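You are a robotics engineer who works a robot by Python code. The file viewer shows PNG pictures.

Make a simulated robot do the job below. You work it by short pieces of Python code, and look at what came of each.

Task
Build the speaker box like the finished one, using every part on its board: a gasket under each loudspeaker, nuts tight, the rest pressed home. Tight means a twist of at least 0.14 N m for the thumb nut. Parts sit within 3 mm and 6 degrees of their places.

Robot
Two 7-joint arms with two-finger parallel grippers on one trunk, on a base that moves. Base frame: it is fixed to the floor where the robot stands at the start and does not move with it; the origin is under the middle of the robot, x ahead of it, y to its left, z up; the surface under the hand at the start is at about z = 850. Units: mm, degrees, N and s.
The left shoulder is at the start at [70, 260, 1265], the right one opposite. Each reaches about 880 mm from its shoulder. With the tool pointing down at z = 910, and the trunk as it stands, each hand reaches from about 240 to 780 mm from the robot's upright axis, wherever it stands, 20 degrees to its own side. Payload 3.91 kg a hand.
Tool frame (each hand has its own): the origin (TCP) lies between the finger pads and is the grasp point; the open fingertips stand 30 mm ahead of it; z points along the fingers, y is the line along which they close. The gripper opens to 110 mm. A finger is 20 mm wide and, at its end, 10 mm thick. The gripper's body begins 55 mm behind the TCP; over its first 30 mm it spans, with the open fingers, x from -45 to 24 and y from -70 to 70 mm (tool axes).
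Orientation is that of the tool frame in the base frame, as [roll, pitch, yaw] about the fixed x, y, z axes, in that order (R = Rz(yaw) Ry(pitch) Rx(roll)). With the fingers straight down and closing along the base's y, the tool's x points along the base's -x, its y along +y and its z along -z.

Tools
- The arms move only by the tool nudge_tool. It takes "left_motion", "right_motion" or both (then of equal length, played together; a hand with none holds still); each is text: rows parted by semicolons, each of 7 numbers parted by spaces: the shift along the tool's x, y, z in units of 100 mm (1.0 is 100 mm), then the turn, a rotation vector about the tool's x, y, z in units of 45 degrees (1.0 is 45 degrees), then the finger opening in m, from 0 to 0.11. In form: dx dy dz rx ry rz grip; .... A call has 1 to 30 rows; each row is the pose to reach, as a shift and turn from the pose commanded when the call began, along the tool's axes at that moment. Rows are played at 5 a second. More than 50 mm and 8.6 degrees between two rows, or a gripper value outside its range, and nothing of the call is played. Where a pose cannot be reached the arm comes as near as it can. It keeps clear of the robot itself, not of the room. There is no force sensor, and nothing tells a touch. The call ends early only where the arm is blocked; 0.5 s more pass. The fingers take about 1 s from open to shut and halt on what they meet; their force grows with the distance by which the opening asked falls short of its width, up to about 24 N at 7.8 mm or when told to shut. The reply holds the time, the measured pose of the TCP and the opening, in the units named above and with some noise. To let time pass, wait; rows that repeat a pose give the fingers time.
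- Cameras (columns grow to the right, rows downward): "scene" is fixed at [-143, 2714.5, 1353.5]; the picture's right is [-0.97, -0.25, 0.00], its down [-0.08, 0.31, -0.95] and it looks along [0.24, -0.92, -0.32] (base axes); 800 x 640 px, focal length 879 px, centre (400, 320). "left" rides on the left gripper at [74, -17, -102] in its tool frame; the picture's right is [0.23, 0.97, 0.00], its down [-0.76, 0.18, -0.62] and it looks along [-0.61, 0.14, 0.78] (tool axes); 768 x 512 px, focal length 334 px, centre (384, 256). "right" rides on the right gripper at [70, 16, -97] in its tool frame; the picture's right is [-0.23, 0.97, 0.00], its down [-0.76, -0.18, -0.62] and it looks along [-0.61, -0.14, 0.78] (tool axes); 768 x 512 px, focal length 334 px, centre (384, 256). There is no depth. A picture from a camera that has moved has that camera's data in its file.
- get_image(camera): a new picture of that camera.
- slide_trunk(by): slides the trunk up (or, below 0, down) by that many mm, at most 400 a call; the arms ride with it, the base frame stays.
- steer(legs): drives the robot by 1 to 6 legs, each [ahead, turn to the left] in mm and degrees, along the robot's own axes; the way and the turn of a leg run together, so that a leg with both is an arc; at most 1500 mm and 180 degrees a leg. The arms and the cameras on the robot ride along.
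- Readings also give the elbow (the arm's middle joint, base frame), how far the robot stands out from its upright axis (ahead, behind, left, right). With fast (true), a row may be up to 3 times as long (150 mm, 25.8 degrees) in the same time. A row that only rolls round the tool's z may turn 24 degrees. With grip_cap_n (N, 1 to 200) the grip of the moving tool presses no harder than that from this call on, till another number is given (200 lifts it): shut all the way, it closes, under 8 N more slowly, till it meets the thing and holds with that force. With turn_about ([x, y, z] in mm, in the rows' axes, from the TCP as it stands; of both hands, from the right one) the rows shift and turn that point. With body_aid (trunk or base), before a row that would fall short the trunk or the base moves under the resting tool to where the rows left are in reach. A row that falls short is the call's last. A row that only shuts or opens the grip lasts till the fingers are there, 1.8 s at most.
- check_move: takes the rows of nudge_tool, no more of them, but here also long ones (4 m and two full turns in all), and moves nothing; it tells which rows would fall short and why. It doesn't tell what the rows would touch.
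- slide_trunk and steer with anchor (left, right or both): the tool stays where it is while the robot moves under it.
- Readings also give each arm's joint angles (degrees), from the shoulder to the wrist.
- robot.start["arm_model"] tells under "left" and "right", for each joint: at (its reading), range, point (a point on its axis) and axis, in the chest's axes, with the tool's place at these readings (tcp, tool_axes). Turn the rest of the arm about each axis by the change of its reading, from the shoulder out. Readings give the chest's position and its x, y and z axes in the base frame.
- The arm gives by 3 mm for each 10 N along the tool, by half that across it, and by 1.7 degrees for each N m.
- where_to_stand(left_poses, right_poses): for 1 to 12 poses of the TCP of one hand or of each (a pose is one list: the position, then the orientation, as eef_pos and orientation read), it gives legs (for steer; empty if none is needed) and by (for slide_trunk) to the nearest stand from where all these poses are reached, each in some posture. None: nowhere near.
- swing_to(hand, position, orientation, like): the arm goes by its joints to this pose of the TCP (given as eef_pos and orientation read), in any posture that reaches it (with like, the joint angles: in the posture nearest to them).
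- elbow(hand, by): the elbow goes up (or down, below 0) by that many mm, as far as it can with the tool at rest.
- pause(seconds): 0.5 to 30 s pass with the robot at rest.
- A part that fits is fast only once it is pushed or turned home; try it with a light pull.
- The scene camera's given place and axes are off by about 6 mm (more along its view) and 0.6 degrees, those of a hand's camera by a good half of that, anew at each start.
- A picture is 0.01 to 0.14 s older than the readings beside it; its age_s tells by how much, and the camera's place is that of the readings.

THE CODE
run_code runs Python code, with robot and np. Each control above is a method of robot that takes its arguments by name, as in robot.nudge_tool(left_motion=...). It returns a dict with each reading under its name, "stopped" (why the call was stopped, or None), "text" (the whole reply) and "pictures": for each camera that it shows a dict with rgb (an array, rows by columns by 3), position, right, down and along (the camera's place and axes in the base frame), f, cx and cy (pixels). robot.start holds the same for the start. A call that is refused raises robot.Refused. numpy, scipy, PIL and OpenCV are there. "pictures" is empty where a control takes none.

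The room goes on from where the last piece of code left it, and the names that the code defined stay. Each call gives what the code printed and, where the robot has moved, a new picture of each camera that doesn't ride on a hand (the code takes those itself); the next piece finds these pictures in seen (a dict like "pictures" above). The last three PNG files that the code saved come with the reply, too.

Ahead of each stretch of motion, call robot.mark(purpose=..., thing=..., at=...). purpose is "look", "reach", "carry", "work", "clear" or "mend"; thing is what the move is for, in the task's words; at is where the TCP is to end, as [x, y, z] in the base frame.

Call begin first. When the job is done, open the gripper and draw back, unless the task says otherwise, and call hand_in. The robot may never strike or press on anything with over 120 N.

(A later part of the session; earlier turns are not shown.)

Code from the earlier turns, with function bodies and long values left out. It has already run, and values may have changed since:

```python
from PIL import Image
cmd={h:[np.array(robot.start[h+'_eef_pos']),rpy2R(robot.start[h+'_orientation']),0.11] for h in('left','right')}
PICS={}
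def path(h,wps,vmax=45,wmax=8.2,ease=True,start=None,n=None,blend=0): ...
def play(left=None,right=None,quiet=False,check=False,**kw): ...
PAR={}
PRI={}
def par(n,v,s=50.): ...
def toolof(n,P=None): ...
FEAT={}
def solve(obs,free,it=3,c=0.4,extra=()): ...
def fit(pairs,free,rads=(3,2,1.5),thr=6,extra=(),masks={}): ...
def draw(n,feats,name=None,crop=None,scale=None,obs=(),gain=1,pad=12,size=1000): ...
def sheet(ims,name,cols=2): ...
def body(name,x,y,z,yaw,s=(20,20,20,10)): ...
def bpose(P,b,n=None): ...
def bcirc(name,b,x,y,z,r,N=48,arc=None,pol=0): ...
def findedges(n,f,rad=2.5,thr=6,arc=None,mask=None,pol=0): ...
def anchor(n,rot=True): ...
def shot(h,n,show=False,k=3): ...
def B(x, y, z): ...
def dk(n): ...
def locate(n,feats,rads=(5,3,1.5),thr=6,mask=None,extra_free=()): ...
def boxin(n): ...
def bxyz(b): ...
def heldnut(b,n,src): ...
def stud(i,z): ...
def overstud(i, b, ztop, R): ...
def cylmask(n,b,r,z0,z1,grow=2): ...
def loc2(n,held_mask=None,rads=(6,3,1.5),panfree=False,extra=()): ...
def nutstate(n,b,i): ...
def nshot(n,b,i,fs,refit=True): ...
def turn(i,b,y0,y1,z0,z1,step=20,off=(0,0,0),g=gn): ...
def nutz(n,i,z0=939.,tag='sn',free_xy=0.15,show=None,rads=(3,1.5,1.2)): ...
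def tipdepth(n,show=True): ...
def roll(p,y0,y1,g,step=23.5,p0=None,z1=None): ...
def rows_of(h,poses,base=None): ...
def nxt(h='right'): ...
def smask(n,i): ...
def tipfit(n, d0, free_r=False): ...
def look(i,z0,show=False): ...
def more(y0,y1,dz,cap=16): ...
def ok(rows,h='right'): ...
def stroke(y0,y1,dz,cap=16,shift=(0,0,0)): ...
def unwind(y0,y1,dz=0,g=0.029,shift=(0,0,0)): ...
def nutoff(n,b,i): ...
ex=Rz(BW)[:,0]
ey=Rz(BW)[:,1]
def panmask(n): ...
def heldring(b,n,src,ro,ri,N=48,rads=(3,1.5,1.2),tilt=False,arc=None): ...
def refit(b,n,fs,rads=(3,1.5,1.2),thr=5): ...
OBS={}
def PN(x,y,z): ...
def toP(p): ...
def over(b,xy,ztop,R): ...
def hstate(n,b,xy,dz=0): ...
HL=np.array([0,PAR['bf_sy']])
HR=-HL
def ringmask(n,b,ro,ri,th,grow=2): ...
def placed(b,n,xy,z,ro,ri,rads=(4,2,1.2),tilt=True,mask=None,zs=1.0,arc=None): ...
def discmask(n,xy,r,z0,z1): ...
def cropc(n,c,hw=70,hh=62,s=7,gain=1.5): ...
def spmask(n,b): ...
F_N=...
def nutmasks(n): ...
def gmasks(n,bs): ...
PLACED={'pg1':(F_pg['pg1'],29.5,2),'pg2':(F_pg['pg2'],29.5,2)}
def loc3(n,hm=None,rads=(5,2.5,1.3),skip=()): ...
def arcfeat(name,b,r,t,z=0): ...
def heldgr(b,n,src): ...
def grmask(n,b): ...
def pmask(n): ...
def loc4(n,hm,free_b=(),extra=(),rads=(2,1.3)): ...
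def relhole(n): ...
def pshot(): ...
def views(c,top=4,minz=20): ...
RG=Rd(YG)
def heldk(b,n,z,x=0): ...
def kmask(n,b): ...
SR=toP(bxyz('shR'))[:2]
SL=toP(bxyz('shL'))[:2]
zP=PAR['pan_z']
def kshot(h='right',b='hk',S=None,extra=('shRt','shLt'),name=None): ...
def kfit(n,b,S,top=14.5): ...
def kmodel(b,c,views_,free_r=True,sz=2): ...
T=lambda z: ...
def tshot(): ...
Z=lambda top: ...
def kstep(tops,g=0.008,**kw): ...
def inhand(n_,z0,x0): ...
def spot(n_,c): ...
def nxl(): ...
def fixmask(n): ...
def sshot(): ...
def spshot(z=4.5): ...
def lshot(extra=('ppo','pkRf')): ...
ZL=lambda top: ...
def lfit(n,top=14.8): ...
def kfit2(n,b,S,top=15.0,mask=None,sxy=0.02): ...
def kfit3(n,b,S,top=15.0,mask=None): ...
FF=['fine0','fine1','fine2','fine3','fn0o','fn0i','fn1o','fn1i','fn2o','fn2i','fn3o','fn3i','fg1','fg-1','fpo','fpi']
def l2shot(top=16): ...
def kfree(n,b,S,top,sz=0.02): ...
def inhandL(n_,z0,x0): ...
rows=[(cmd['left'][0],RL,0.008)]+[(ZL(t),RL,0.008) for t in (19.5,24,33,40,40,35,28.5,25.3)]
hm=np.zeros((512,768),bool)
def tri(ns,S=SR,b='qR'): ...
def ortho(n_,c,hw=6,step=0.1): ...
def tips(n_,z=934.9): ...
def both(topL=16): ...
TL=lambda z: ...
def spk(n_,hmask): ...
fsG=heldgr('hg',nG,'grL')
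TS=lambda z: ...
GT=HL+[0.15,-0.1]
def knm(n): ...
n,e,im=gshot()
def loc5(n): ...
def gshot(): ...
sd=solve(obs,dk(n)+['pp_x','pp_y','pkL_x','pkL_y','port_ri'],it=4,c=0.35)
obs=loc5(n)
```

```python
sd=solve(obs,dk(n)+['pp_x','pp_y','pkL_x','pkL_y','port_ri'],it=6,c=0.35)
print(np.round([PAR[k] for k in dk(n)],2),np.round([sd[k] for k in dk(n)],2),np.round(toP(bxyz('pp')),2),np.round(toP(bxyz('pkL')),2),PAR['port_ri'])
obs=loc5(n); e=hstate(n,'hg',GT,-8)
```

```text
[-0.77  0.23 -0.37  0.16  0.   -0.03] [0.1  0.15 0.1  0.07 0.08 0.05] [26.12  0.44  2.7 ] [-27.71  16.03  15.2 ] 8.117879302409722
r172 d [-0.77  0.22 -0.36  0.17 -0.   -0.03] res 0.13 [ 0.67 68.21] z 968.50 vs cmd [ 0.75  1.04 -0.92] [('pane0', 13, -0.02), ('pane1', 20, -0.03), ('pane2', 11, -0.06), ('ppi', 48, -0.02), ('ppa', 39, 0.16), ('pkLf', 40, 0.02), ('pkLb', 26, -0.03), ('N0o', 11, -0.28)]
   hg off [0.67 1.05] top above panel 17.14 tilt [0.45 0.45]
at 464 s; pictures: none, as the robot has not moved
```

```python
anchor(n,rot=False); pc=cmd['right'][0].copy(); pc[:2]-=e*0.8; HG=26.25
ZG=lambda top: np.r_[pc[:2],zP+top+HG]
r=play(right=[(ZG(15.5),RG,0.052),(ZG(13.6),RG,0.052)])
n,e,im=gshot(); im.save('b.png')
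```

```text
anchor right [ 0.75  1.04 -0.92] [-0.16  0.13  0.13]
right t 465.1 pos [456.   80.1 965.9] err [ 1.9 -0.9  0.9] rot err [-0.37  0.26  0.15] yaw 81.7 grip 63.0 q [98.1, -3.9, -108.2, 113.9, -69.7, 0.3, 136.7]
r173 d [-1.64  0.22  0.33  0.16 -0.03 -0.02] res 0.13 [ 0.79 66.76] z 965.90 vs cmd [ 0.56 -0.7   0.91] [('pane0', 14, -0.04), ('pane1', 20, -0.0), ('pane2', 11, -0.1), ('ppi', 48, 0.01), ('ppa', 39, 0.16), ('pkLf', 40, 0.07), ('pkLb', 25, 0.04), ('N0o', 12, -0.28)]
   res 0.10 n=49 hg_x 0.80(0.10), hg_y -0.23(0.08), hg_z -26.22(0.25), hg_rx 0.23(0.26), hg_ry 0.24(0.35)
   hg off [ 0.72 -0.39] top above panel 14.54 tilt [0.47 0.31]
at 465 s; pictures: scene, b.png
```

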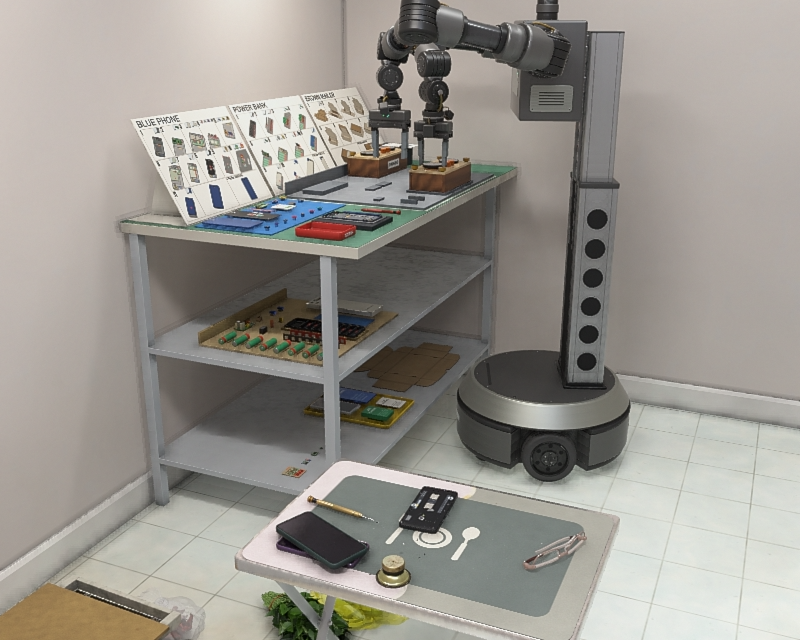

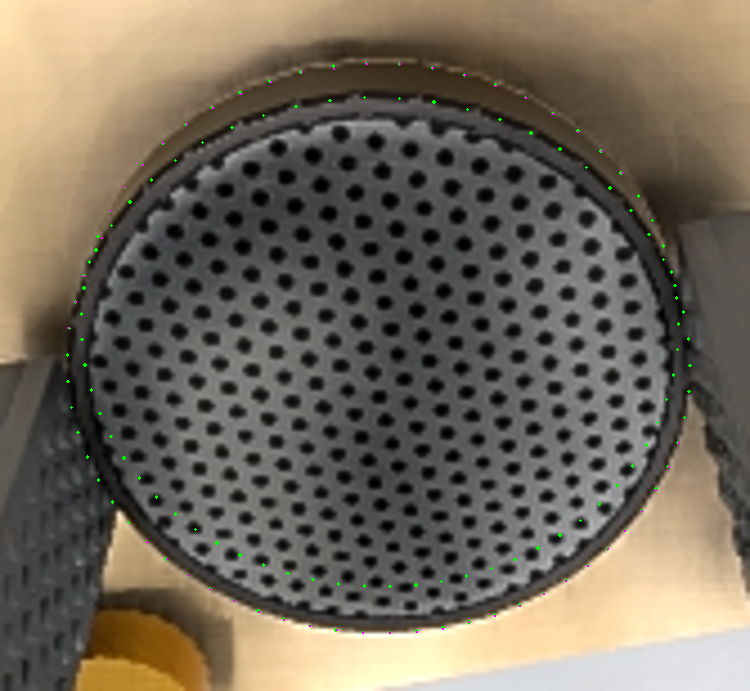

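```python
anchor(n,rot=False); pc=cmd['right'][0].copy(); pc[:2]+=-e*0.95-ex[:2]*0.1
r=play(right=[(ZG(14.0),RG,0.052),(ZG(11.8),RG,0.052),(ZG(9.2),RG,0.052)])
n,e,im=gshot(); im.save('b.png')
```

```text
anchor right [ 0.56 -0.7   0.91] [-0.1   0.2   0.13]
right t 465.9 pos [454.4  80.1 963.3] err [ 0.5 -0.7  2.7] rot err [-0.07  0.21  0.15] yaw 81.7 grip 63.0 q [97.7, -3.9, -108.4, 113.6, -69.6, -0.1, 136.5]
r174 d [-0.67  0.9  -0.28  0.08 -0.03  0.01] res 0.14 [ 0.73 67.09] z 963.36 vs cmd [ 0.71 -0.15  2.77] [('pane0', 13, -0.1), ('pane1', 20, 0.06), ('pane2', 11, -0.17), ('ppi', 48, 0.01), ('ppa', 39, 0.12), ('pkLf', 40, 0.05), ('pkLb', 24, 0.09), ('N0o', 12, -0.25)]
   res 0.10 n=49 hg_x 0.68(0.09), hg_y -0.24(0.08), hg_z -26.16(0.24), hg_rx 0.25(0.27), hg_ry -0.37(0.36)
   hg off [ 0.66 -0.03] top above panel 12.05 tilt [ 0.39 -0.42]
at 466 s; pictures: scene, b.png
```

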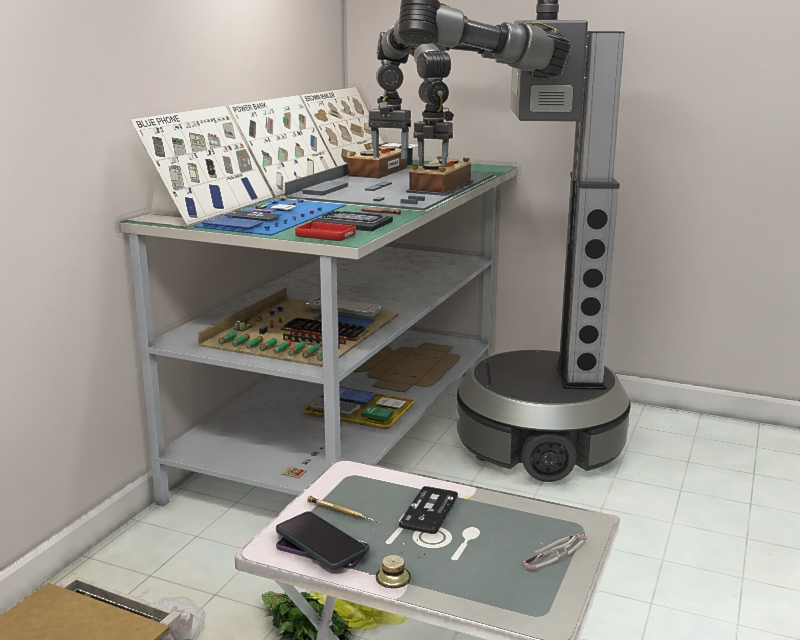

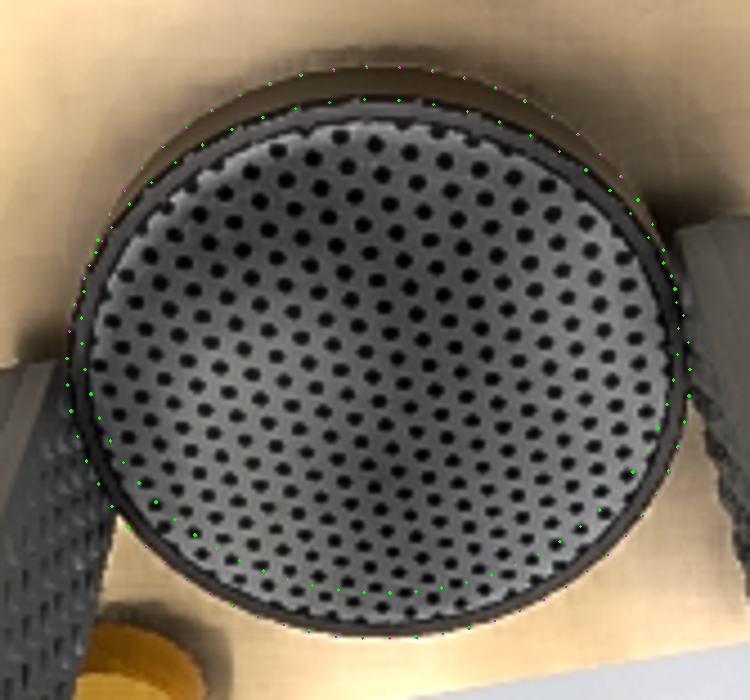

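```python
pc[:2]+=-ex[:2]*0.7
r=play(right=[(ZG(12.6),RG,0.052),(ZG(12.4),RG,0.052)])
n,e,im=gshot(); im.save('b.png')
```

```text
right t 466.6 pos [452.   79.5 963.3] err [-1.2 -1.4 -0.5] rot err [-0.28  0.14  0.15] yaw 81.7 grip 63.0 q [97.8, -4.1, -108.3, 113.9, -69.8, 0.0, 136.9]
r175 d [-0.38  1.52 -0.01  0.12 -0.04 -0.  ] res 0.12 [-0.71 66.95] z 963.49 vs cmd [-0.04 -0.18 -0.3 ] [('pane0', 14, -0.04), ('pane1', 20, 0.02), ('pane2', 10, -0.07), ('ppi', 48, -0.02), ('ppa', 39, 0.12), ('pkLf', 40, -0.01), ('pkLb', 23, -0.04), ('N0o', 11, -0.21)]
   res 0.08 n=49 hg_x 0.56(0.09), hg_y -0.19(0.08), hg_z -26.15(0.23), hg_rx 0.22(0.29), hg_ry -2.43(0.39)
   hg off [-0.76 -0.07] top above panel 12.20 tilt [-0.02 -2.32]
at 467 s; pictures: scene, b.png
```

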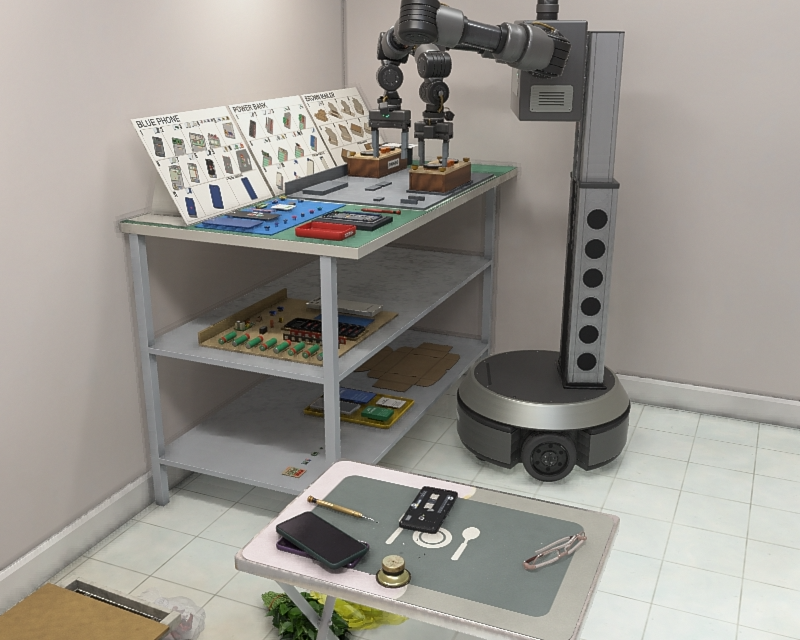

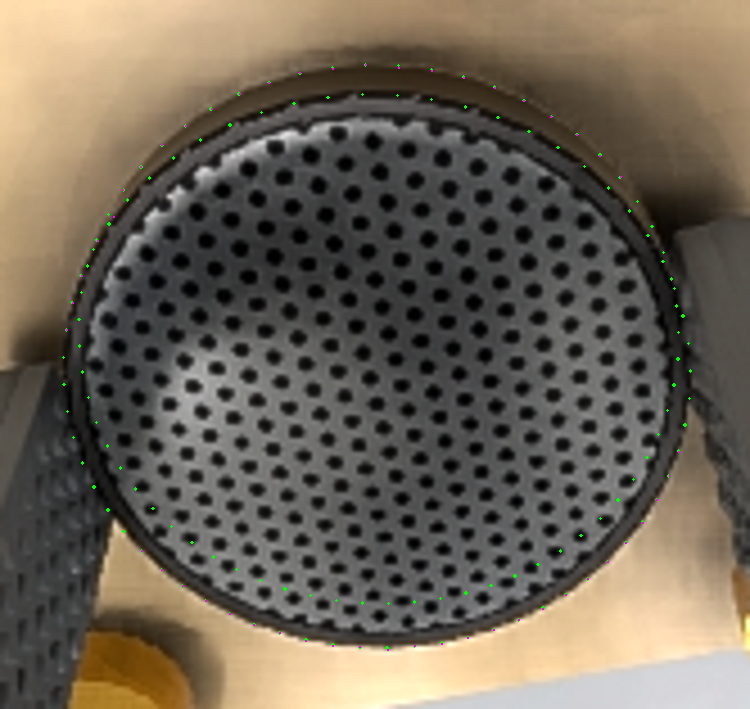

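```python
pc[:2]+=ex[:2]*0.5+ey[:2]*0.8
r=play(right=[(ZG(12.5),RG,0.052),(ZG(12.3),RG,0.052),(ZG(11.0),RG,0.052)])
n,e,im=gshot(); im.save('b.png')
```

```text
right t 467.4 pos [454.4  80.4 961.9] err [ 0.5 -1.3 -0.5] rot err [-0.28  0.14  0.15] yaw 81.7 grip 63.0 q [97.6, -4.2, -108.4, 113.5, -69.7, -0.1, 136.7]
r176 d [-0.89  1.05  0.52  0.13 -0.04 -0.02] res 0.12 [-0.53 68.06] z 962.26 vs cmd [-0.3   0.18 -0.13] [('pane0', 13, -0.07), ('pane1', 20, 0.01), ('pane2', 10, -0.12), ('ppi', 48, 0.01), ('ppa', 39, 0.14), ('pkLf', 40, -0.02), ('pkLb', 26, -0.03), ('N0o', 11, -0.2)]
   res 0.07 n=49 hg_x 0.53(0.08), hg_y -0.16(0.08), hg_z -26.15(0.23), hg_rx 0.16(0.28), hg_ry -2.52(0.38)
   hg off [-0.61  1.02] top above panel 10.97 tilt [-0.08 -2.39]
at 467 s; pictures: scene, b.png
```

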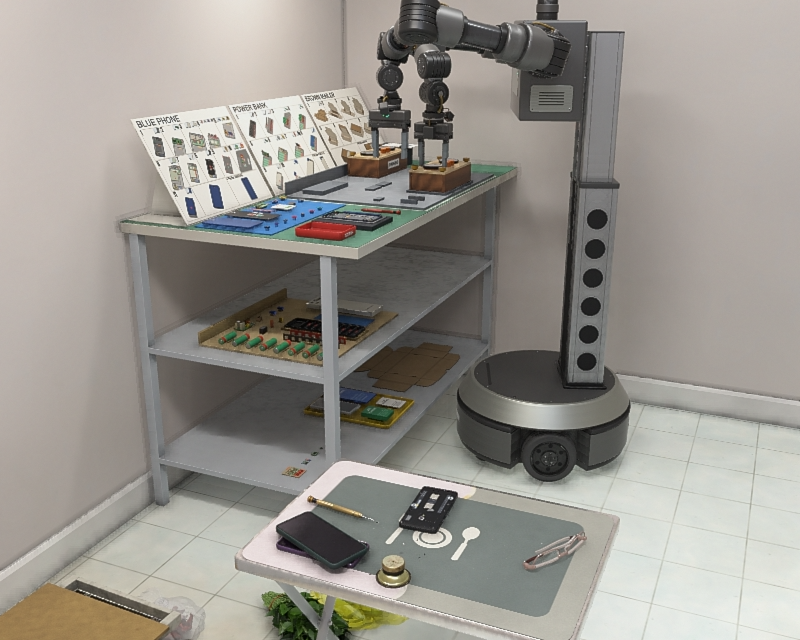

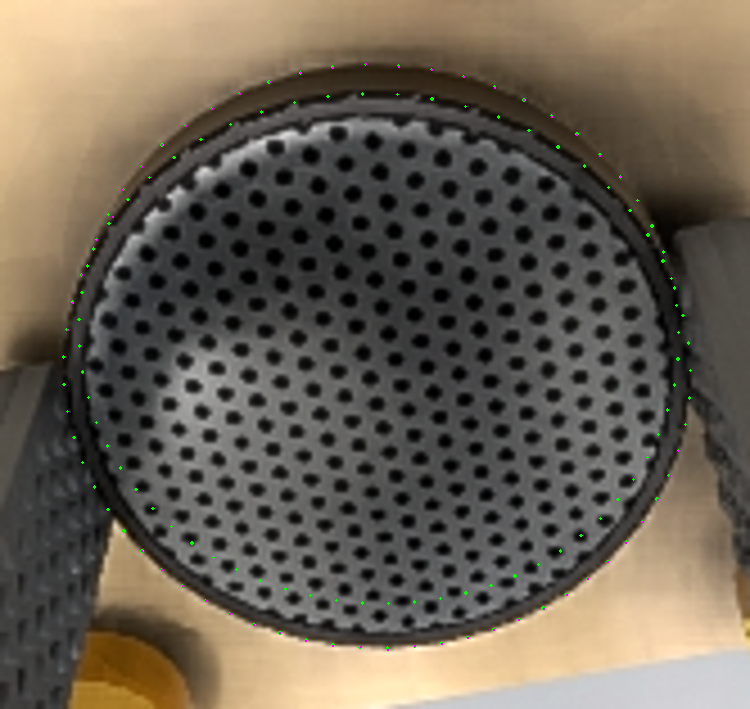

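```python
robot.mark(purpose='work',thing='grille',at=[float(v) for v in ZG(8)])
r=play(right=[(ZG(9.8),RG,0.052),(ZG(8.0),RG,0.052)])
n,e,im=gshot(); im.save('b.png')
```

```text
right t 468.1 pos [454.3  81.9 960.6] err [0.4 0.2 1.2] rot err [-0.3   0.04  0.15] yaw 81.7 grip 63.0 q [97.4, -4.3, -108.6, 113.3, -69.8, -0.4, 136.6]
r177 d [-1.22  0.29 -0.02  0.1   0.04 -0.05] res 0.14 [-0.61 68.15] z 960.28 vs cmd [-0.37  0.27  0.89] [('pane0', 13, -0.01), ('pane1', 20, -0.03), ('pane2', 10, -0.18), ('ppi', 48, 0.0), ('ppa', 39, 0.1), ('pkLf', 41, -0.01), ('pkLb', 21, 0.02), ('N0o', 11, -0.22)]
   res 0.07 n=49 hg_x 0.54(0.08), hg_y -0.14(0.07), hg_z -26.19(0.22), hg_rx 0.15(0.27), hg_ry -1.86(0.36)
   hg off [-0.67  0.98] top above panel 8.95 tilt [-0.05 -1.66]
at 468 s; pictures: scene, b.png
```

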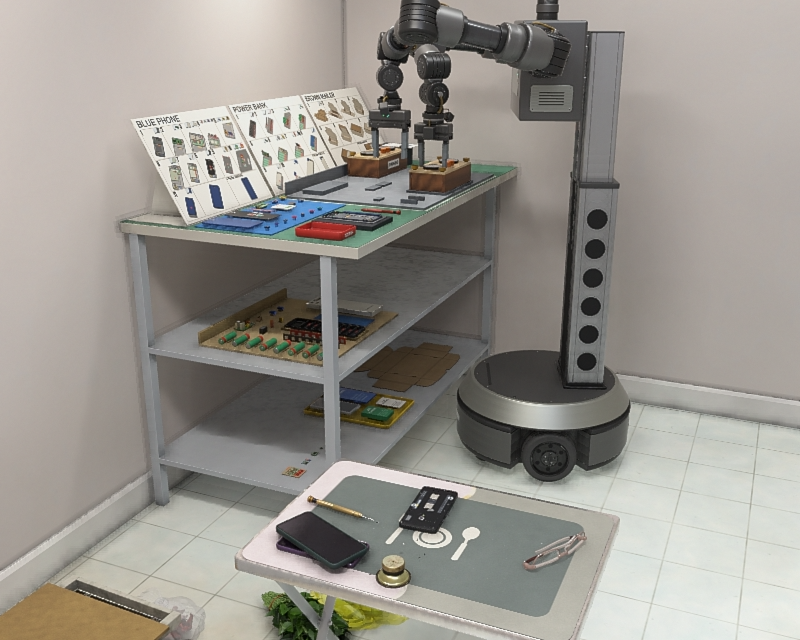

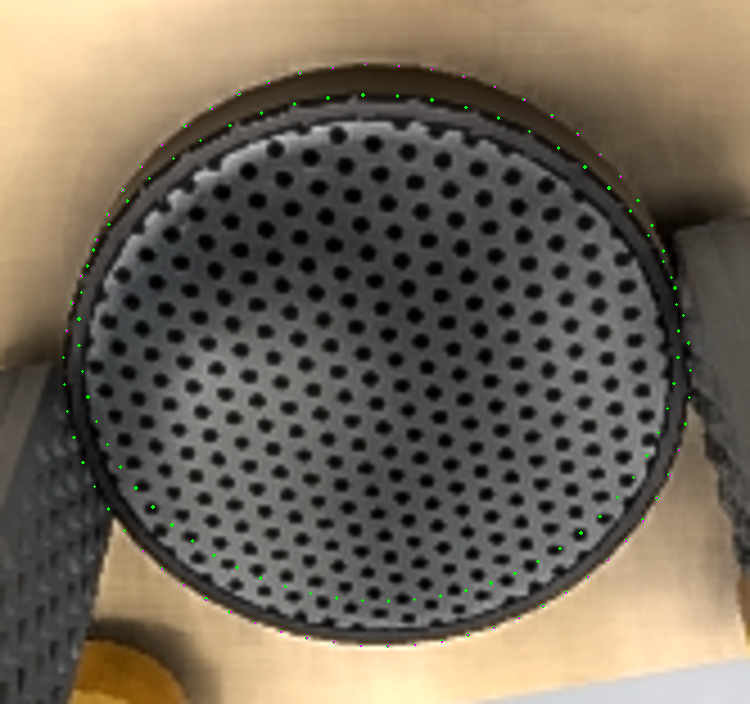

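```python
pc[:2]+=ex[:2]*0.3-ey[:2]*0.4
r=play(right=[(ZG(6.5),RG,0.052),(ZG(4.0),RG,0.052),(ZG(1.8),RG,0.052)])
n,e,im=gshot(); im.save('b.png')
```

```text
right t 469.1 pos [454.4  81.5 957. ] err [0.3 0.3 3.8] rot err [-0.2   0.03  0.25] yaw 81.8 grip 63.0 q [97.0, -4.3, -108.8, 113.0, -69.7, -0.7, 136.2]
r178 d [-0.51  0.64  0.84  0.09 -0.03 -0.05] res 0.13 [-0.14 68.08] z 957.95 vs cmd [-0.15  0.57  4.76] [('pane0', 13, -0.13), ('pane1', 20, 0.03), ('pane2', 11, -0.14), ('ppi', 48, -0.01), ('ppa', 39, 0.12), ('pkLf', 40, 0.05), ('pkLb', 23, 0.1), ('N0o', 11, -0.23)]
   res 0.11 n=50 hg_x 0.64(0.09), hg_y -0.24(0.08), hg_z -24.96(0.25), hg_rx 0.22(0.26), hg_ry -0.90(0.37)
   hg off [-0.09  0.95] top above panel 7.85 tilt [ 0.12 -0.81]
at 469 s; pictures: scene, b.png
```

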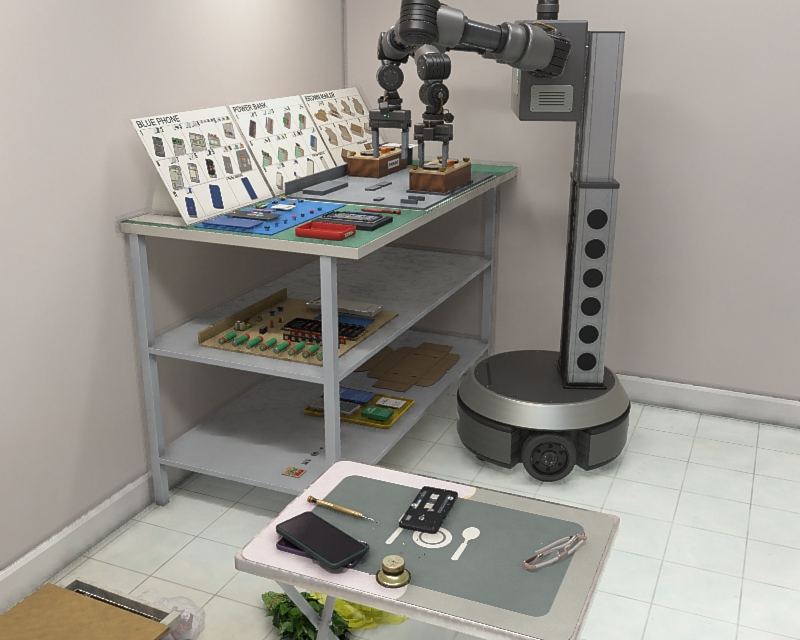

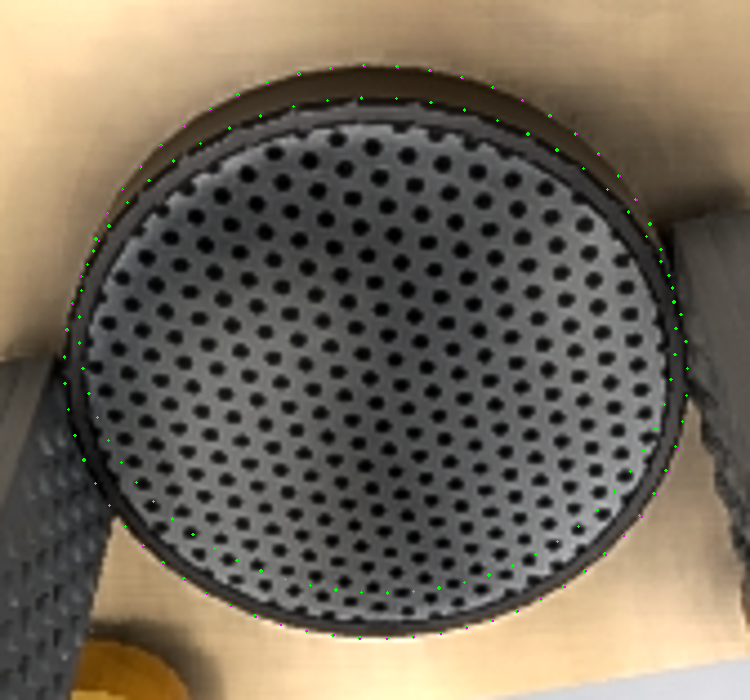

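```python
TG=lambda z: np.r_[pc[:2],z]
r=play(right=[(TG(956.6),RG,0.052),(TG(956.6),RG,0.068),(TG(957.8),RG,0.068)],quiet=True)
def gfit(n,top=8.0):
    body('pgL',*PN(GT[0],GT[1]+0.6,zP+top),0,s=(1,1,2,1)); par('pgL_rx',0,0.5); par('pgL_ry',0,2)
    fs=[bcirc('pgLo','pgL',0,0,0,'gr_r',64,'far',pol=-1),bcirc('pgLb','pgL',0,0,'-gr_h','gr_r',64,'near',pol=-1)]
    o4,sd=fit([(n,f) for f in fs],['pgL_x','pgL_y','pgL_z','pgL_rx','pgL_ry'],rads=(3,2,1.3),thr=5); a=np.round(toP(bxyz('pgL'))-np.r_[HL,0],2); tl=np.round([PAR['pgL_rx'],PAR['pgL_ry']],2)
    body('pgL',*PN(GT[0],HL[1]+0.7,zP+top),0,s=(1,0.01,2,1)); par('pgL_rx',0,0.01); par('pgL_ry',0,0.01)
    o4,sd=fit([(n,f) for f in fs],['pgL_x','pgL_y','pgL_z'],rads=(3,2,1.3),thr=5)
    print('   grille',a,'tilt',tl,'| y pinned',np.round(toP(bxyz('pgL'))-np.r_[HL,0],2),'grip',PICS[n]['gw']); return draw(n,fs,obs=o4,size=600,pad=12,gain=1.3)
def g2():
    n=nxt(); shot('right',n); loc5(n); return n,gfit(n)
_=gfit('r177',9); _=gfit('r178'); n,i0=g2()
r=play(right=[(TG(957.8),RG,0.056)],grip_cap_n=1,quiet=True); n,i1=g2()
r=play(right=[(TG(959.0),RG,0.056),(TG(960.2),RG,0.056)],quiet=True); n,i2=g2(); sheet([i0,i1,i2],'a.png',3)
```

```text
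grille [-0.56  0.53  9.37] tilt [ 0.93 -0.07] | y pinned [-0.61  0.58  9.66] grip 63.0
   grille [-0.01  0.55  8.46] tilt [0.04 0.22] | y pinned [-0.04  0.67  8.27] grip 63.0
r179 d [-0.86  0.82  0.09  0.15 -0.02 -0.05] res 0.15 [-1.33 67.73] z 956.74 vs cmd [-1.38  0.41 -1.06] [('pane0', 14, -0.05), ('pane1', 20, 0.05), ('pane2', 10, -0.18), ('ppi', 48, 0.02), ('ppa', 39, 0.13), ('pkLf', 40, 0.03), ('pkLb', 25, 0.06), ('N0o', 13, -0.31), ('N2o', 5, -0.19)]
   grille [0.01 0.55 8.46] tilt [0.08 0.15] | y pinned [-0.    0.67  8.31] grip 67.8
r180 d [ 0.47  1.01  0.08  0.14 -0.03 -0.07] res 0.13 [-0.85 67.9 ] z 957.64 vs cmd [-0.88  0.51 -0.16] [('pane0', 13, -0.15), ('pane1', 20, 0.06), ('pane2', 10, -0.11), ('ppi', 48, -0.0), ('ppa', 39, 0.13), ('pkLf', 41, -0.04), ('pkLb', 25, 0.09), ('N0o', 11, -0.27)]
   grille [-0.57  0.67  9.3 ] tilt [0.07 0.2 ] | y pinned [-0.63  0.58  9.44] grip 63.8
r181 d [-0.65  0.59 -0.34  0.15 -0.01 -0.07] res 0.12 [-0.69 68.05] z 958.17 vs cmd [-0.7   0.63 -2.03] [('pane0', 13, -0.08), ('pane1', 20, -0.01), ('pane2', 10, -0.06), ('ppi', 48, -0.0), ('ppa', 39, 0.13), ('pkLf', 41, 0.01), ('pkLb', 22, 0.09), ('N0o', 11, -0.23)]
   grille [-0.42  0.83  9.83] tilt [0.07 0.3 ] | y pinned [-0.53  0.6  10.14] grip 63.8
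at 472 s; pictures: scene, a.png
```

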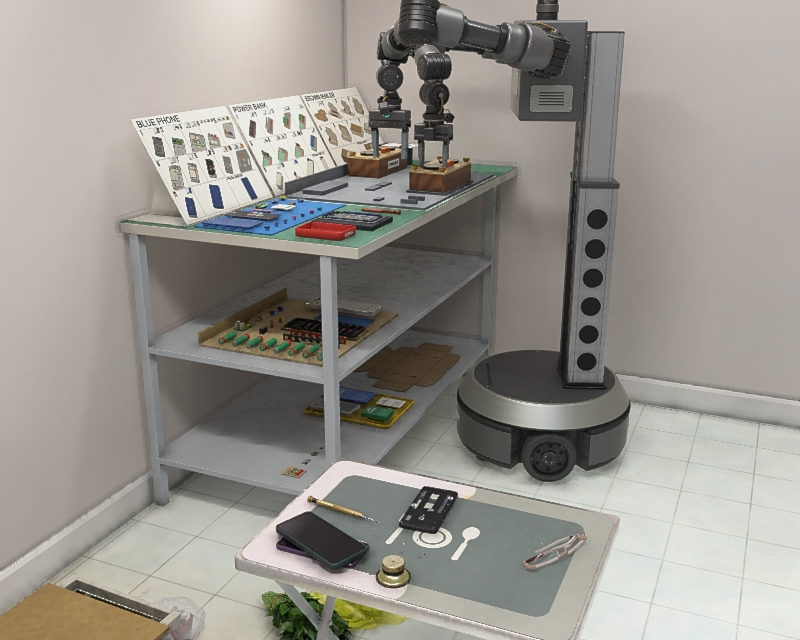

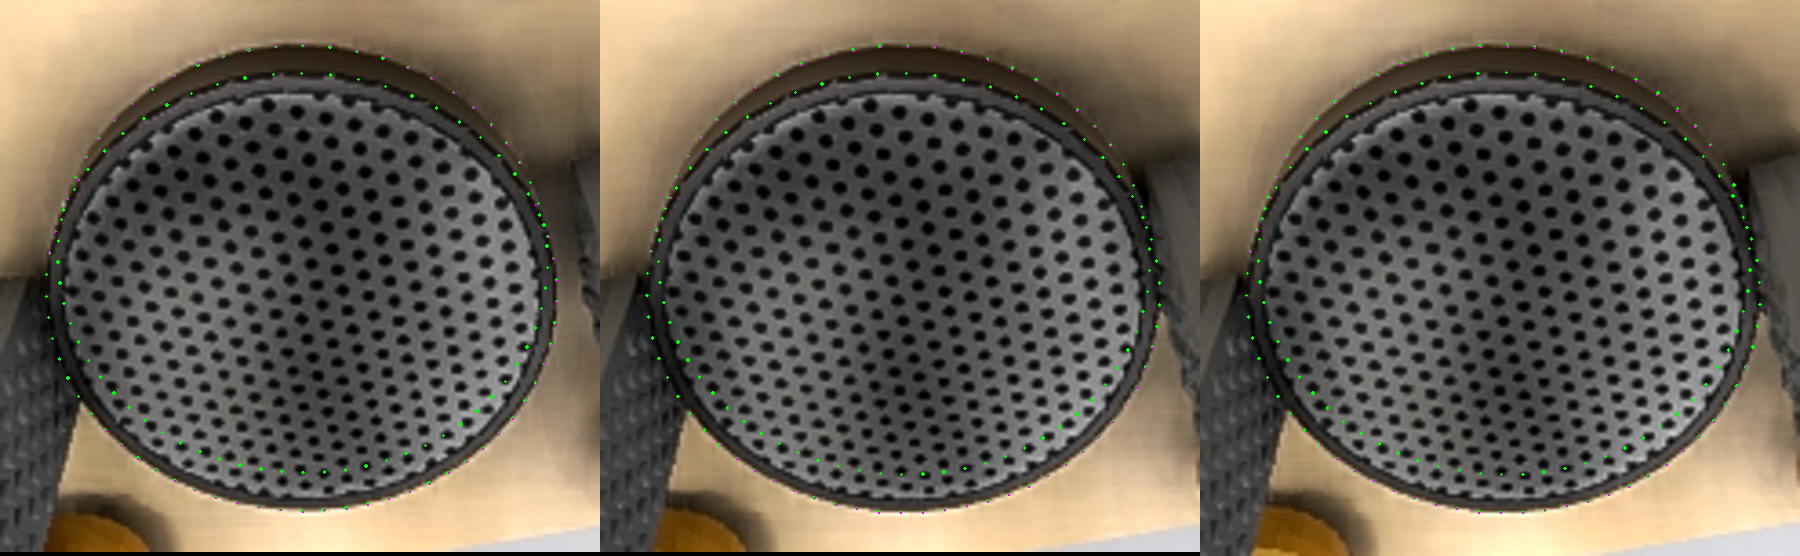

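```python
robot.mark(purpose='mend',thing='grille',at=[float(v) for v in TG(964.6)])
pc[:2]+=ex[:2]*0.5
r=play(right=[(TG(960.2),RG,0.069),(TG(965),RG,0.069),(TG(970.5),RG,0.069),(TG(970.5),RG,0.05)],grip_cap_n=200,quiet=True); n,i0=g2()
r=play(right=[(TG(z),RG,0.05) for z in(967,963.5,960,957.5)],quiet=True); n,i1=g2(); print('tips %.2f'%(toolof(n)[0][2]-31.1-zP))
r=play(right=[(TG(z),RG,0.05) for z in(961.5,966,971)],quiet=True); n,i2=g2(); sheet([i0,i1,i2],'a.png',3)
```

```text
r182 d [-0.58  0.03 -1.    0.12 -0.03 -0.11] res 0.13 [ 0.32 67.62] z 969.23 vs cmd [-0.27  0.13 -1.27] [('pane0', 14, -0.04), ('pane1', 17, -0.04), ('pane2', 14, -0.11), ('ppi', 48, -0.03), ('ppa', 39, 0.1), ('pkLf', 40, -0.0), ('pkLb', 24, -0.07), ('N0o', 6, -0.17)]
   grille [0.22 0.34 9.36] tilt [0.14 0.05] | y pinned [0.3  0.72 8.88] grip 49.8
r183 d [-1.29  0.37 -0.34  0.13  0.02 -0.11] res 0.14 [ 0.42 67.94] z 964.82 vs cmd [-0.11  0.43  7.32] [('pane0', 14, -0.07), ('pane1', 17, -0.04), ('pane2', 14, -0.13), ('ppi', 48, 0.02), ('ppa', 39, 0.14), ('pkLf', 40, 0.02), ('pkLb', 24, 0.16), ('N0o', 6, -0.1)]
   grille [-0.    0.63  8.14] tilt [0.18 0.11] | y pinned [-0.03  0.67  8.13] grip 49.8
tips 8.58
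r184 d [-1.27  1.13 -0.19  0.04 -0.03 -0.11] res 0.13 [-0.06 67.37] z 969.58 vs cmd [-0.68 -0.06 -1.42] [('pane0', 14, -0.09), ('pane1', 17, -0.03), ('pane2', 14, -0.04), ('ppi', 48, -0.0), ('ppa', 39, 0.11), ('pkLf', 40, 0.01), ('pkLb', 24, -0.0), ('N0o', 6, -0.21)]
   grille [0.02 0.58 8.24] tilt [ 0.12 -0.01] | y pinned [0.03 0.68 8.13] grip 49.8
at 476 s; pictures: scene, a.png
```

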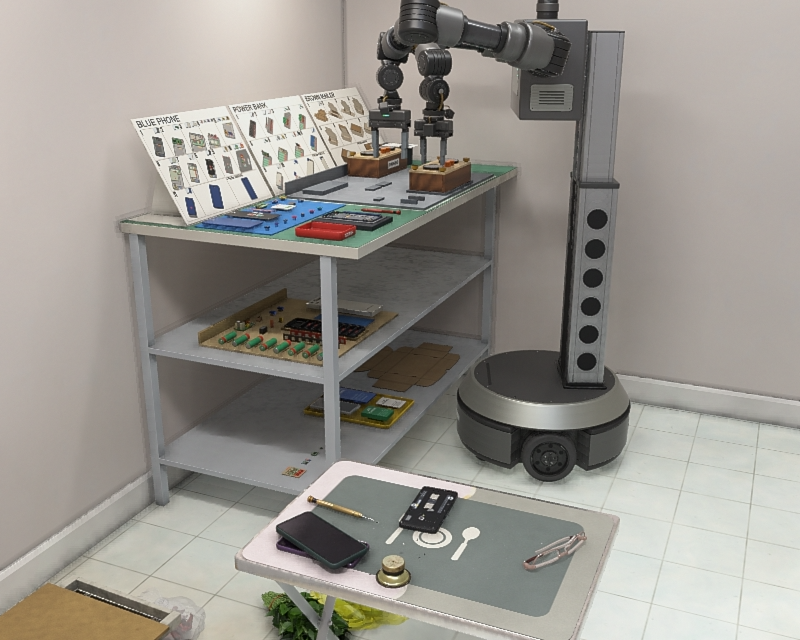

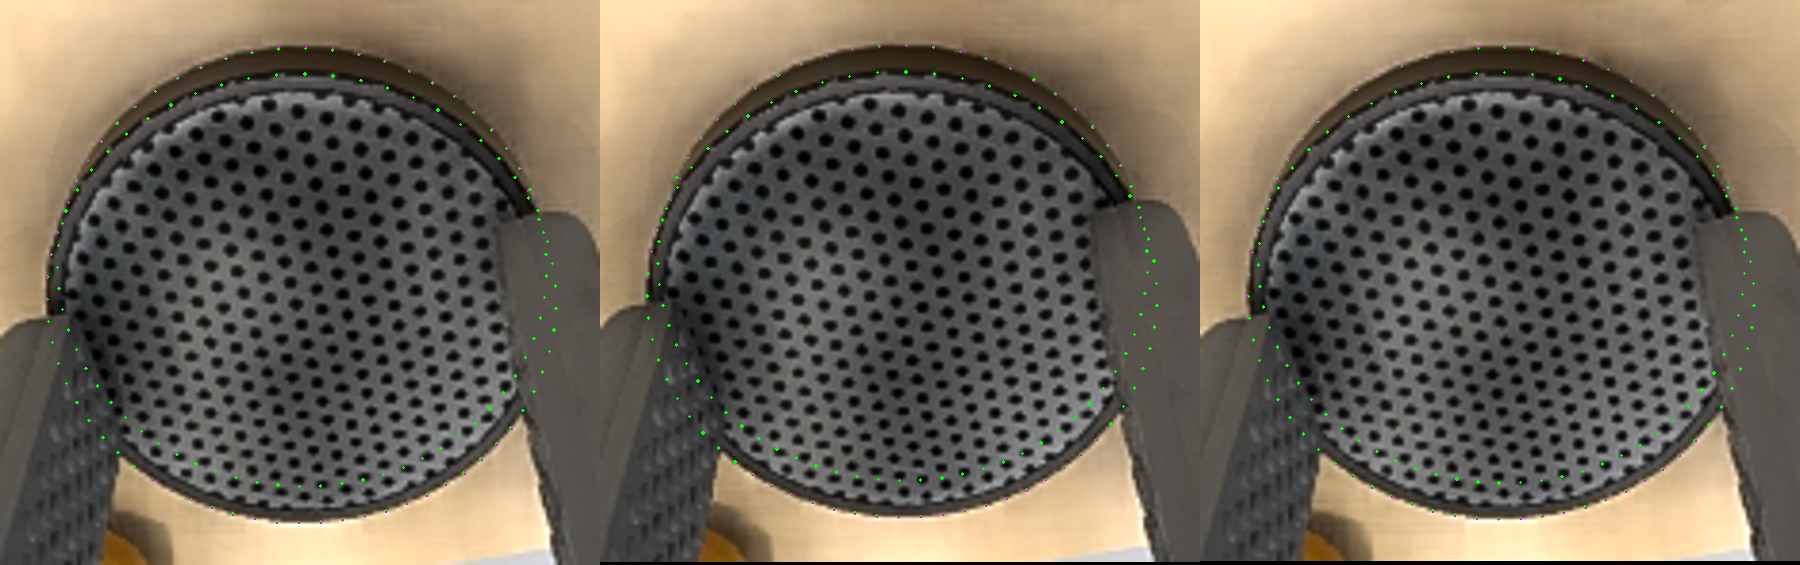

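```python
print(np.round(toP(bxyz('pgR'))-np.r_[HR,0],2),PLACED['pgR'])
def trig(ns,H,top=8.3,b='qg'):
    body(b,*PN(H[0],H[1],zP+top),0,s=(1.5,1.5,2,1))
    fs=[bcirc(b+'o',b,0,0,0,'gr_r',96,'far',pol=-1),bcirc(b+'b',b,0,0,'-gr_h','gr_r',96,'near',pol=-1)]
    o4,sd=fit([(n_,f) for n_ in ns for f in fs],[b+'_x',b+'_y',b+'_z'],rads=(2.5,1.5,1.3),thr=5)
    print(ns,np.round(toP(bxyz(b))-np.r_[H,0],2),'res %.2f'%np.median(np.abs(np.concatenate([o['r'] for o in o4]))),np.round(list(sd.values()),2),[len(o['r']) for o in o4])
    return [draw(n_,fs,obs=o4,size=500,pad=8,gain=1.4) for n_ in ns]
sv=PLACED.pop('pgR')
for n_,m_ in(('r169',hm|discmask('r169',SR,10.5,zP,zP+16)),('r135',kmask('r135','hk')),('r141',discmask('r141',SR,11,zP,zP+26)),('l58',kmask('l58','hl')|fixmask('l58'))):
    loc4(n_,m_|discmask(n_,HR,32.5,zP,zP+9.5),extra=['ppo'])
ims=trig(['r169','r135','r141','l58'],HR); sheet(ims,'a.png',2)
_=trig(['r169','r135'],HR)
PLACED['pgR']=sv
# finished grilles with the same model
o,R=bpose(PAR,'fin'); obs=locate('r169',FF,rads=(4,2,1.3))
body('qf',*(o+R@[0,67.94,8.3]),0,s=(1.5,1.5,2,1)); fs=[bcirc('qfo','qf',0,0,0,'gr_r',96,'far',pol=-1),bcirc('qfb','qf',0,0,'-gr_h','gr_r',96,'near',pol=-1)]
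o4,sd=fit([(n_,f) for n_ in('r169','r3','r2','r1') for f in fs],['qf_x','qf_y','qf_z'],rads=(2.5,1.5,1.3),thr=5); print('finished',np.round(R.T@(bxyz('qf')-o),2),[(o_['n'],len(o_['r'])) for o_ in o4])
```

```text
[0.19 0.25 8.02] (['pgRo'], 32.5, 8.6)
r169 d [-0.84  0.12  0.56 -0.04 -0.02  0.04] sd [0.18 0.27 0.38] res 0.26 | pan-local [ 186.11 -134.23] z 1005.57 yaw 81.67 tilt [-0.06 -0.2 ] | vs cmd [ 0.84 -0.12  0.57]
  -> [ 186.06 -134.27] z 1005.50 []
r135 d [-0.64  0.98  0.39  0.01  0.07  0.02] sd [0.13 0.14 0.14] res 0.18 | pan-local [-28.65 -11.81] z 994.03 yaw 81.54 tilt [-0.22  0.  ] | vs cmd [-0.7   2.57  0.65]
  -> [-28.6  -11.91] z 993.93 []
r141 d [-1.43 -0.1   1.05 -0.04  0.06 -0.04] sd [0.09 0.12 0.13] res 0.18 | pan-local [-27.27 -13.68] z 970.80 yaw 81.50 tilt [-0.18 -0.21] | vs cmd [0.54 1.18 1.75]
  -> [-27.25 -13.75] z 970.75 []
l58 d [-0.2   0.61 -0.39 -0.   -0.   -0.04] sd [0.12 0.12 0.14] res 0.13 | pan-local [-28.    15.62] z 999.37 yaw -98.86 tilt [-0.1   0.06] | vs cmd [-0.91 -1.15  0.83]
  -> [-27.97  15.47] z 999.06 []
['r169', 'r135', 'r141', 'l58'] [0.16 0.39 8.85] res 0.26 [0.02 0.02 0.04] [48, 45, 64, 17, 65, 20, 12]
['r169', 'r135'] [0.04 0.14 8.92] res 0.27 [0.03 0.03 0.04] [47, 45, 63, 18]
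r169 d [-0.3  -0.14 -0.03  0.14 -0.01 -0.02] sd [0.1  0.18 0.23 0.05 0.07 0.05] res 0.20 | box-local [ 186.42 -135.17 1004.98] yaw 90.06 tilt [-0.08 -0.02] | vs cmd [ 1.38 -0.38 -0.02]
finished [ 0.13 68.01  8.53] [('r169', 44), ('r169', 40), ('r3', 14), ('r3', 7), ('r2', 54), ('r2', 45), ('r1', 47)]
at 476 s; pictures: a.png
```

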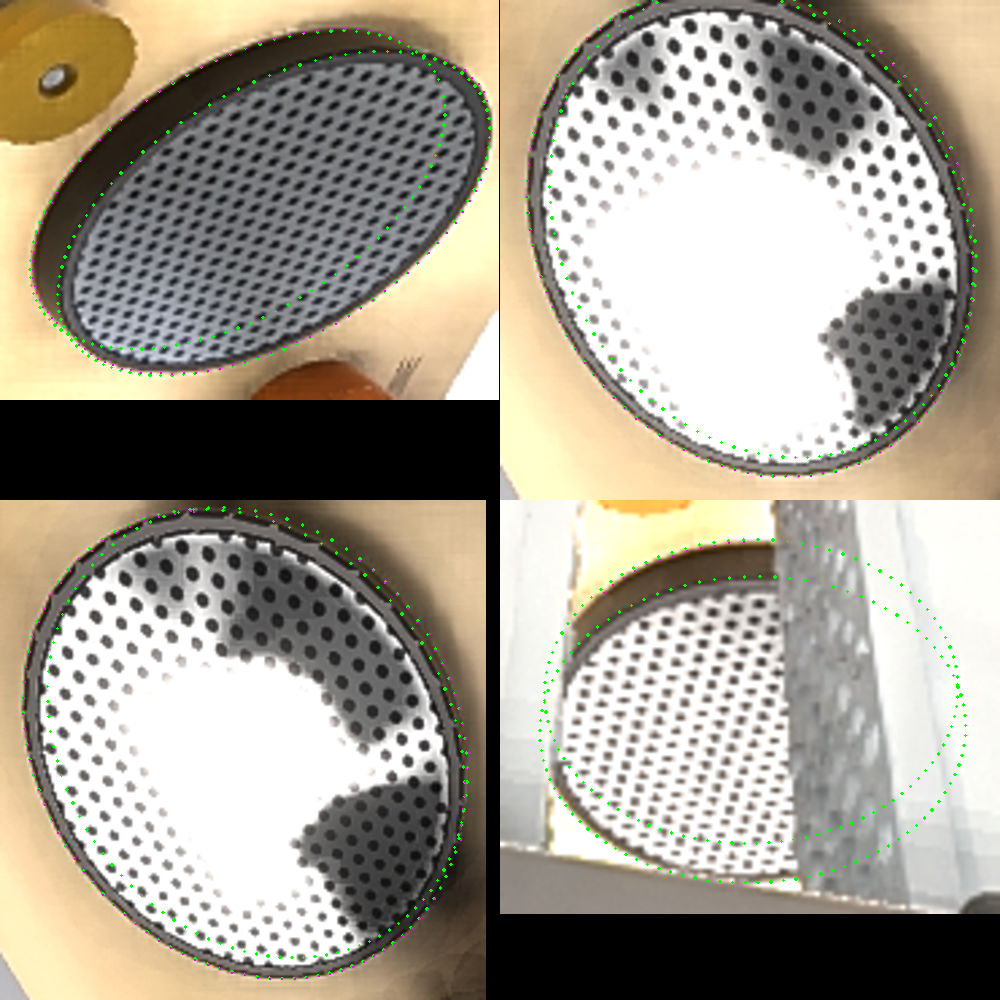

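```python
def gfit2(n,H,y0,top=8.3,sy=1):
    body('qg',*PN(H[0],H[1]+y0,zP+top),0,s=(1,sy,2,1)); par('qg_rx',0,0.01); par('qg_ry',0,0.01)
    fs=[bcirc('qgo','qg',0,0,0,'gr_r',96,'far',pol=-1),bcirc('qgb','qg',0,0,'-gr_h','gr_r',96,'near',pol=-1)]
    o4,sd=fit([(n,f) for f in fs],['qg_x','qg_y','qg_z'],rads=(3,2,1.3),thr=5)
    return np.round(toP(bxyz('qg'))-np.r_[H,0],2),np.round(list(sd.values()),2),[len(o['r']) for o in o4]
for n_ in ['r113','r114','r115','r116','r117','r118']: print(n_,'z %.1f'%toolof(n_)[0][2],gfit2(n_,HR,0.3,8.8 if n_>'r113' else 14.5),gfit2(n_,HR,0.3,8.8 if n_>'r113' else 14.5,0.01)[0])
for n_ in ['r123','r124','r125','r126','r130','r132']: print(n_,'z %.1f'%toolof(n_)[0][2],gfit2(n_,HR,0.3))
for n_ in ['r177','r178','r179','r180','r182','r183','r184']: print(n_,'z %.1f'%toolof(n_)[0][2],gfit2(n_,HL,0.6,8.8))
Image.fromarray(PICS['r123']['rgb']).resize((1536,1024),Image.BICUBIC).save('a.png')
```

```text
r113 z 965.4 (array([-0.66,  1.57, 13.66]), array([0.06, 0.09, 0.13]), [40, 31]) [-0.93  0.16 15.22]
r114 z 960.2 (array([0.26, 1.06, 8.9 ]), array([0.06, 0.1 , 0.13]), [39, 28]) [0.12 0.32 9.71]
r115 z 960.0 (array([0.06, 0.49, 8.81]), array([0.06, 0.09, 0.13]), [39, 27]) [0.01 0.3  9.03]
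r116 z 958.4 (array([0.54, 1.06, 7.75]), array([0.06, 0.09, 0.12]), [40, 28]) [0.39 0.36 8.51]
r117 z 958.0 (array([0.55, 1.07, 7.79]), array([0.06, 0.08, 0.12]), [40, 28]) [0.39 0.36 8.55]
r118 z 960.5 (array([0.54, 1.01, 7.78]), array([0.06, 0.09, 0.13]), [40, 29]) [0.42 0.37 8.51]
r123 z 992.6 (array([0.18, 0.21, 8.13]), array([0.03, 0.07, 0.22]), [52])
r124 z 987.5 (array([0.18, 0.22, 8.18]), array([0.03, 0.07, 0.19]), [53])
r125 z 984.1 (array([0.18, 0.24, 8.12]), array([0.03, 0.07, 0.18]), [53])
r126 z 960.3 (array([0.13, 0.16, 8.33]), array([0.03, 0.06, 0.14]), [53])
r130 z 958.4 (array([0.12, 0.09, 8.48]), array([0.03, 0.06, 0.13]), [53])
r132 z 959.1 (array([0.1 , 0.11, 8.44]), array([0.03, 0.05, 0.12]), [55])
r177 z 960.3 (array([-0.67,  0.37,  9.96]), array([0.05, 0.06, 0.11]), [40, 31])
r178 z 957.9 (array([-0.05,  0.54,  8.46]), array([0.04, 0.05, 0.09]), [40, 33])
r179 z 956.7 (array([-0.01,  0.55,  8.48]), array([0.04, 0.05, 0.09]), [49, 36])
r180 z 957.6 (array([-0.62,  0.65,  9.32]), array([0.05, 0.05, 0.09]), [41, 32])
r182 z 969.2 (array([0.17, 0.3 , 9.49]), array([0.05, 0.05, 0.11]), [33, 36])
r183 z 964.8 (array([-0.04,  0.58,  8.28]), array([0.05, 0.05, 0.11]), [33, 35])
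r184 z 969.6 (array([-0.01,  0.56,  8.35]), array([0.05, 0.06, 0.11]), [33, 36])
at 476 s; pictures: a.png
```

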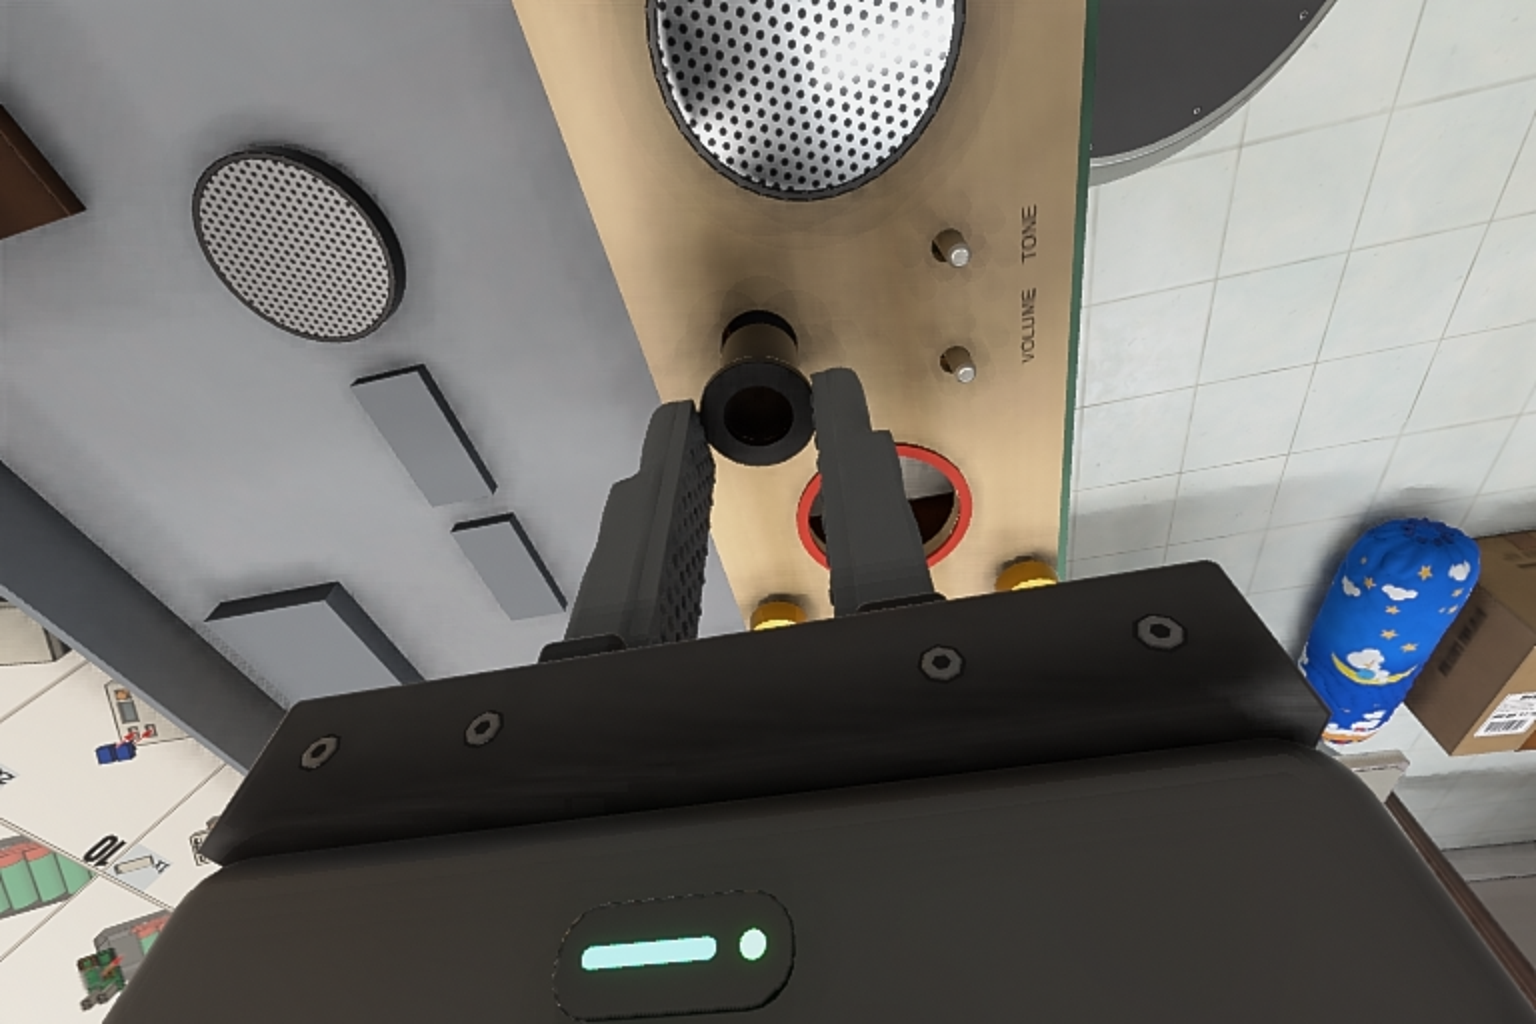

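```python
p0=cmd['right'][0].copy(); end=B(-55,-75,1075)
rows=path('right',[(p0+[0,0,35],RG,0.06),(end,RG,0.1)],vmax=32,blend=0.7); ok(rows)
robot.mark(purpose='clear',thing='grille',at=[float(v) for v in end])
r=play(right=rows)
nE=nxt(); shot('right',nE,k=6)
Image.fromarray(np.clip(PICS[nE]['rgb']*1.1,0,255).astype(np.uint8)).resize((1536,1024),Image.BICUBIC).save('a.png')
nl=nxl(); shot('left',nl); Image.fromarray(PICS[nl]['rgb']).resize((1152,768),Image.BICUBIC).save('b.png')
```

```text
CHECK right hand would fall short: row 7, 8 (row 7: joint 4 at its end (1 is at the shoulder); short by 22.0 mm and 0.0 degrees; the last pose is in reach with the trunk moved by -150.0 mm; with body_aid the robot looks for a place from which the rows are in reach)
Traceback (most recent call last):
  File "code283", line 2, in <module>
    rows=path('right',[(p0+[0,0,35],RG,0.06),(end,RG,0.1)],vmax=32,blend=0.7); ok(rows)
                                                                               ~~^^^^^^
  File "code105", line 3, in ok
    if 'every row' not in t: print('CHECK',t); raise RuntimeError('reach')
                                               ^^^^^^^^^^^^^^^^^^^^^^^^^^^
RuntimeError: reach
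at 476 s; pictures: scene
```

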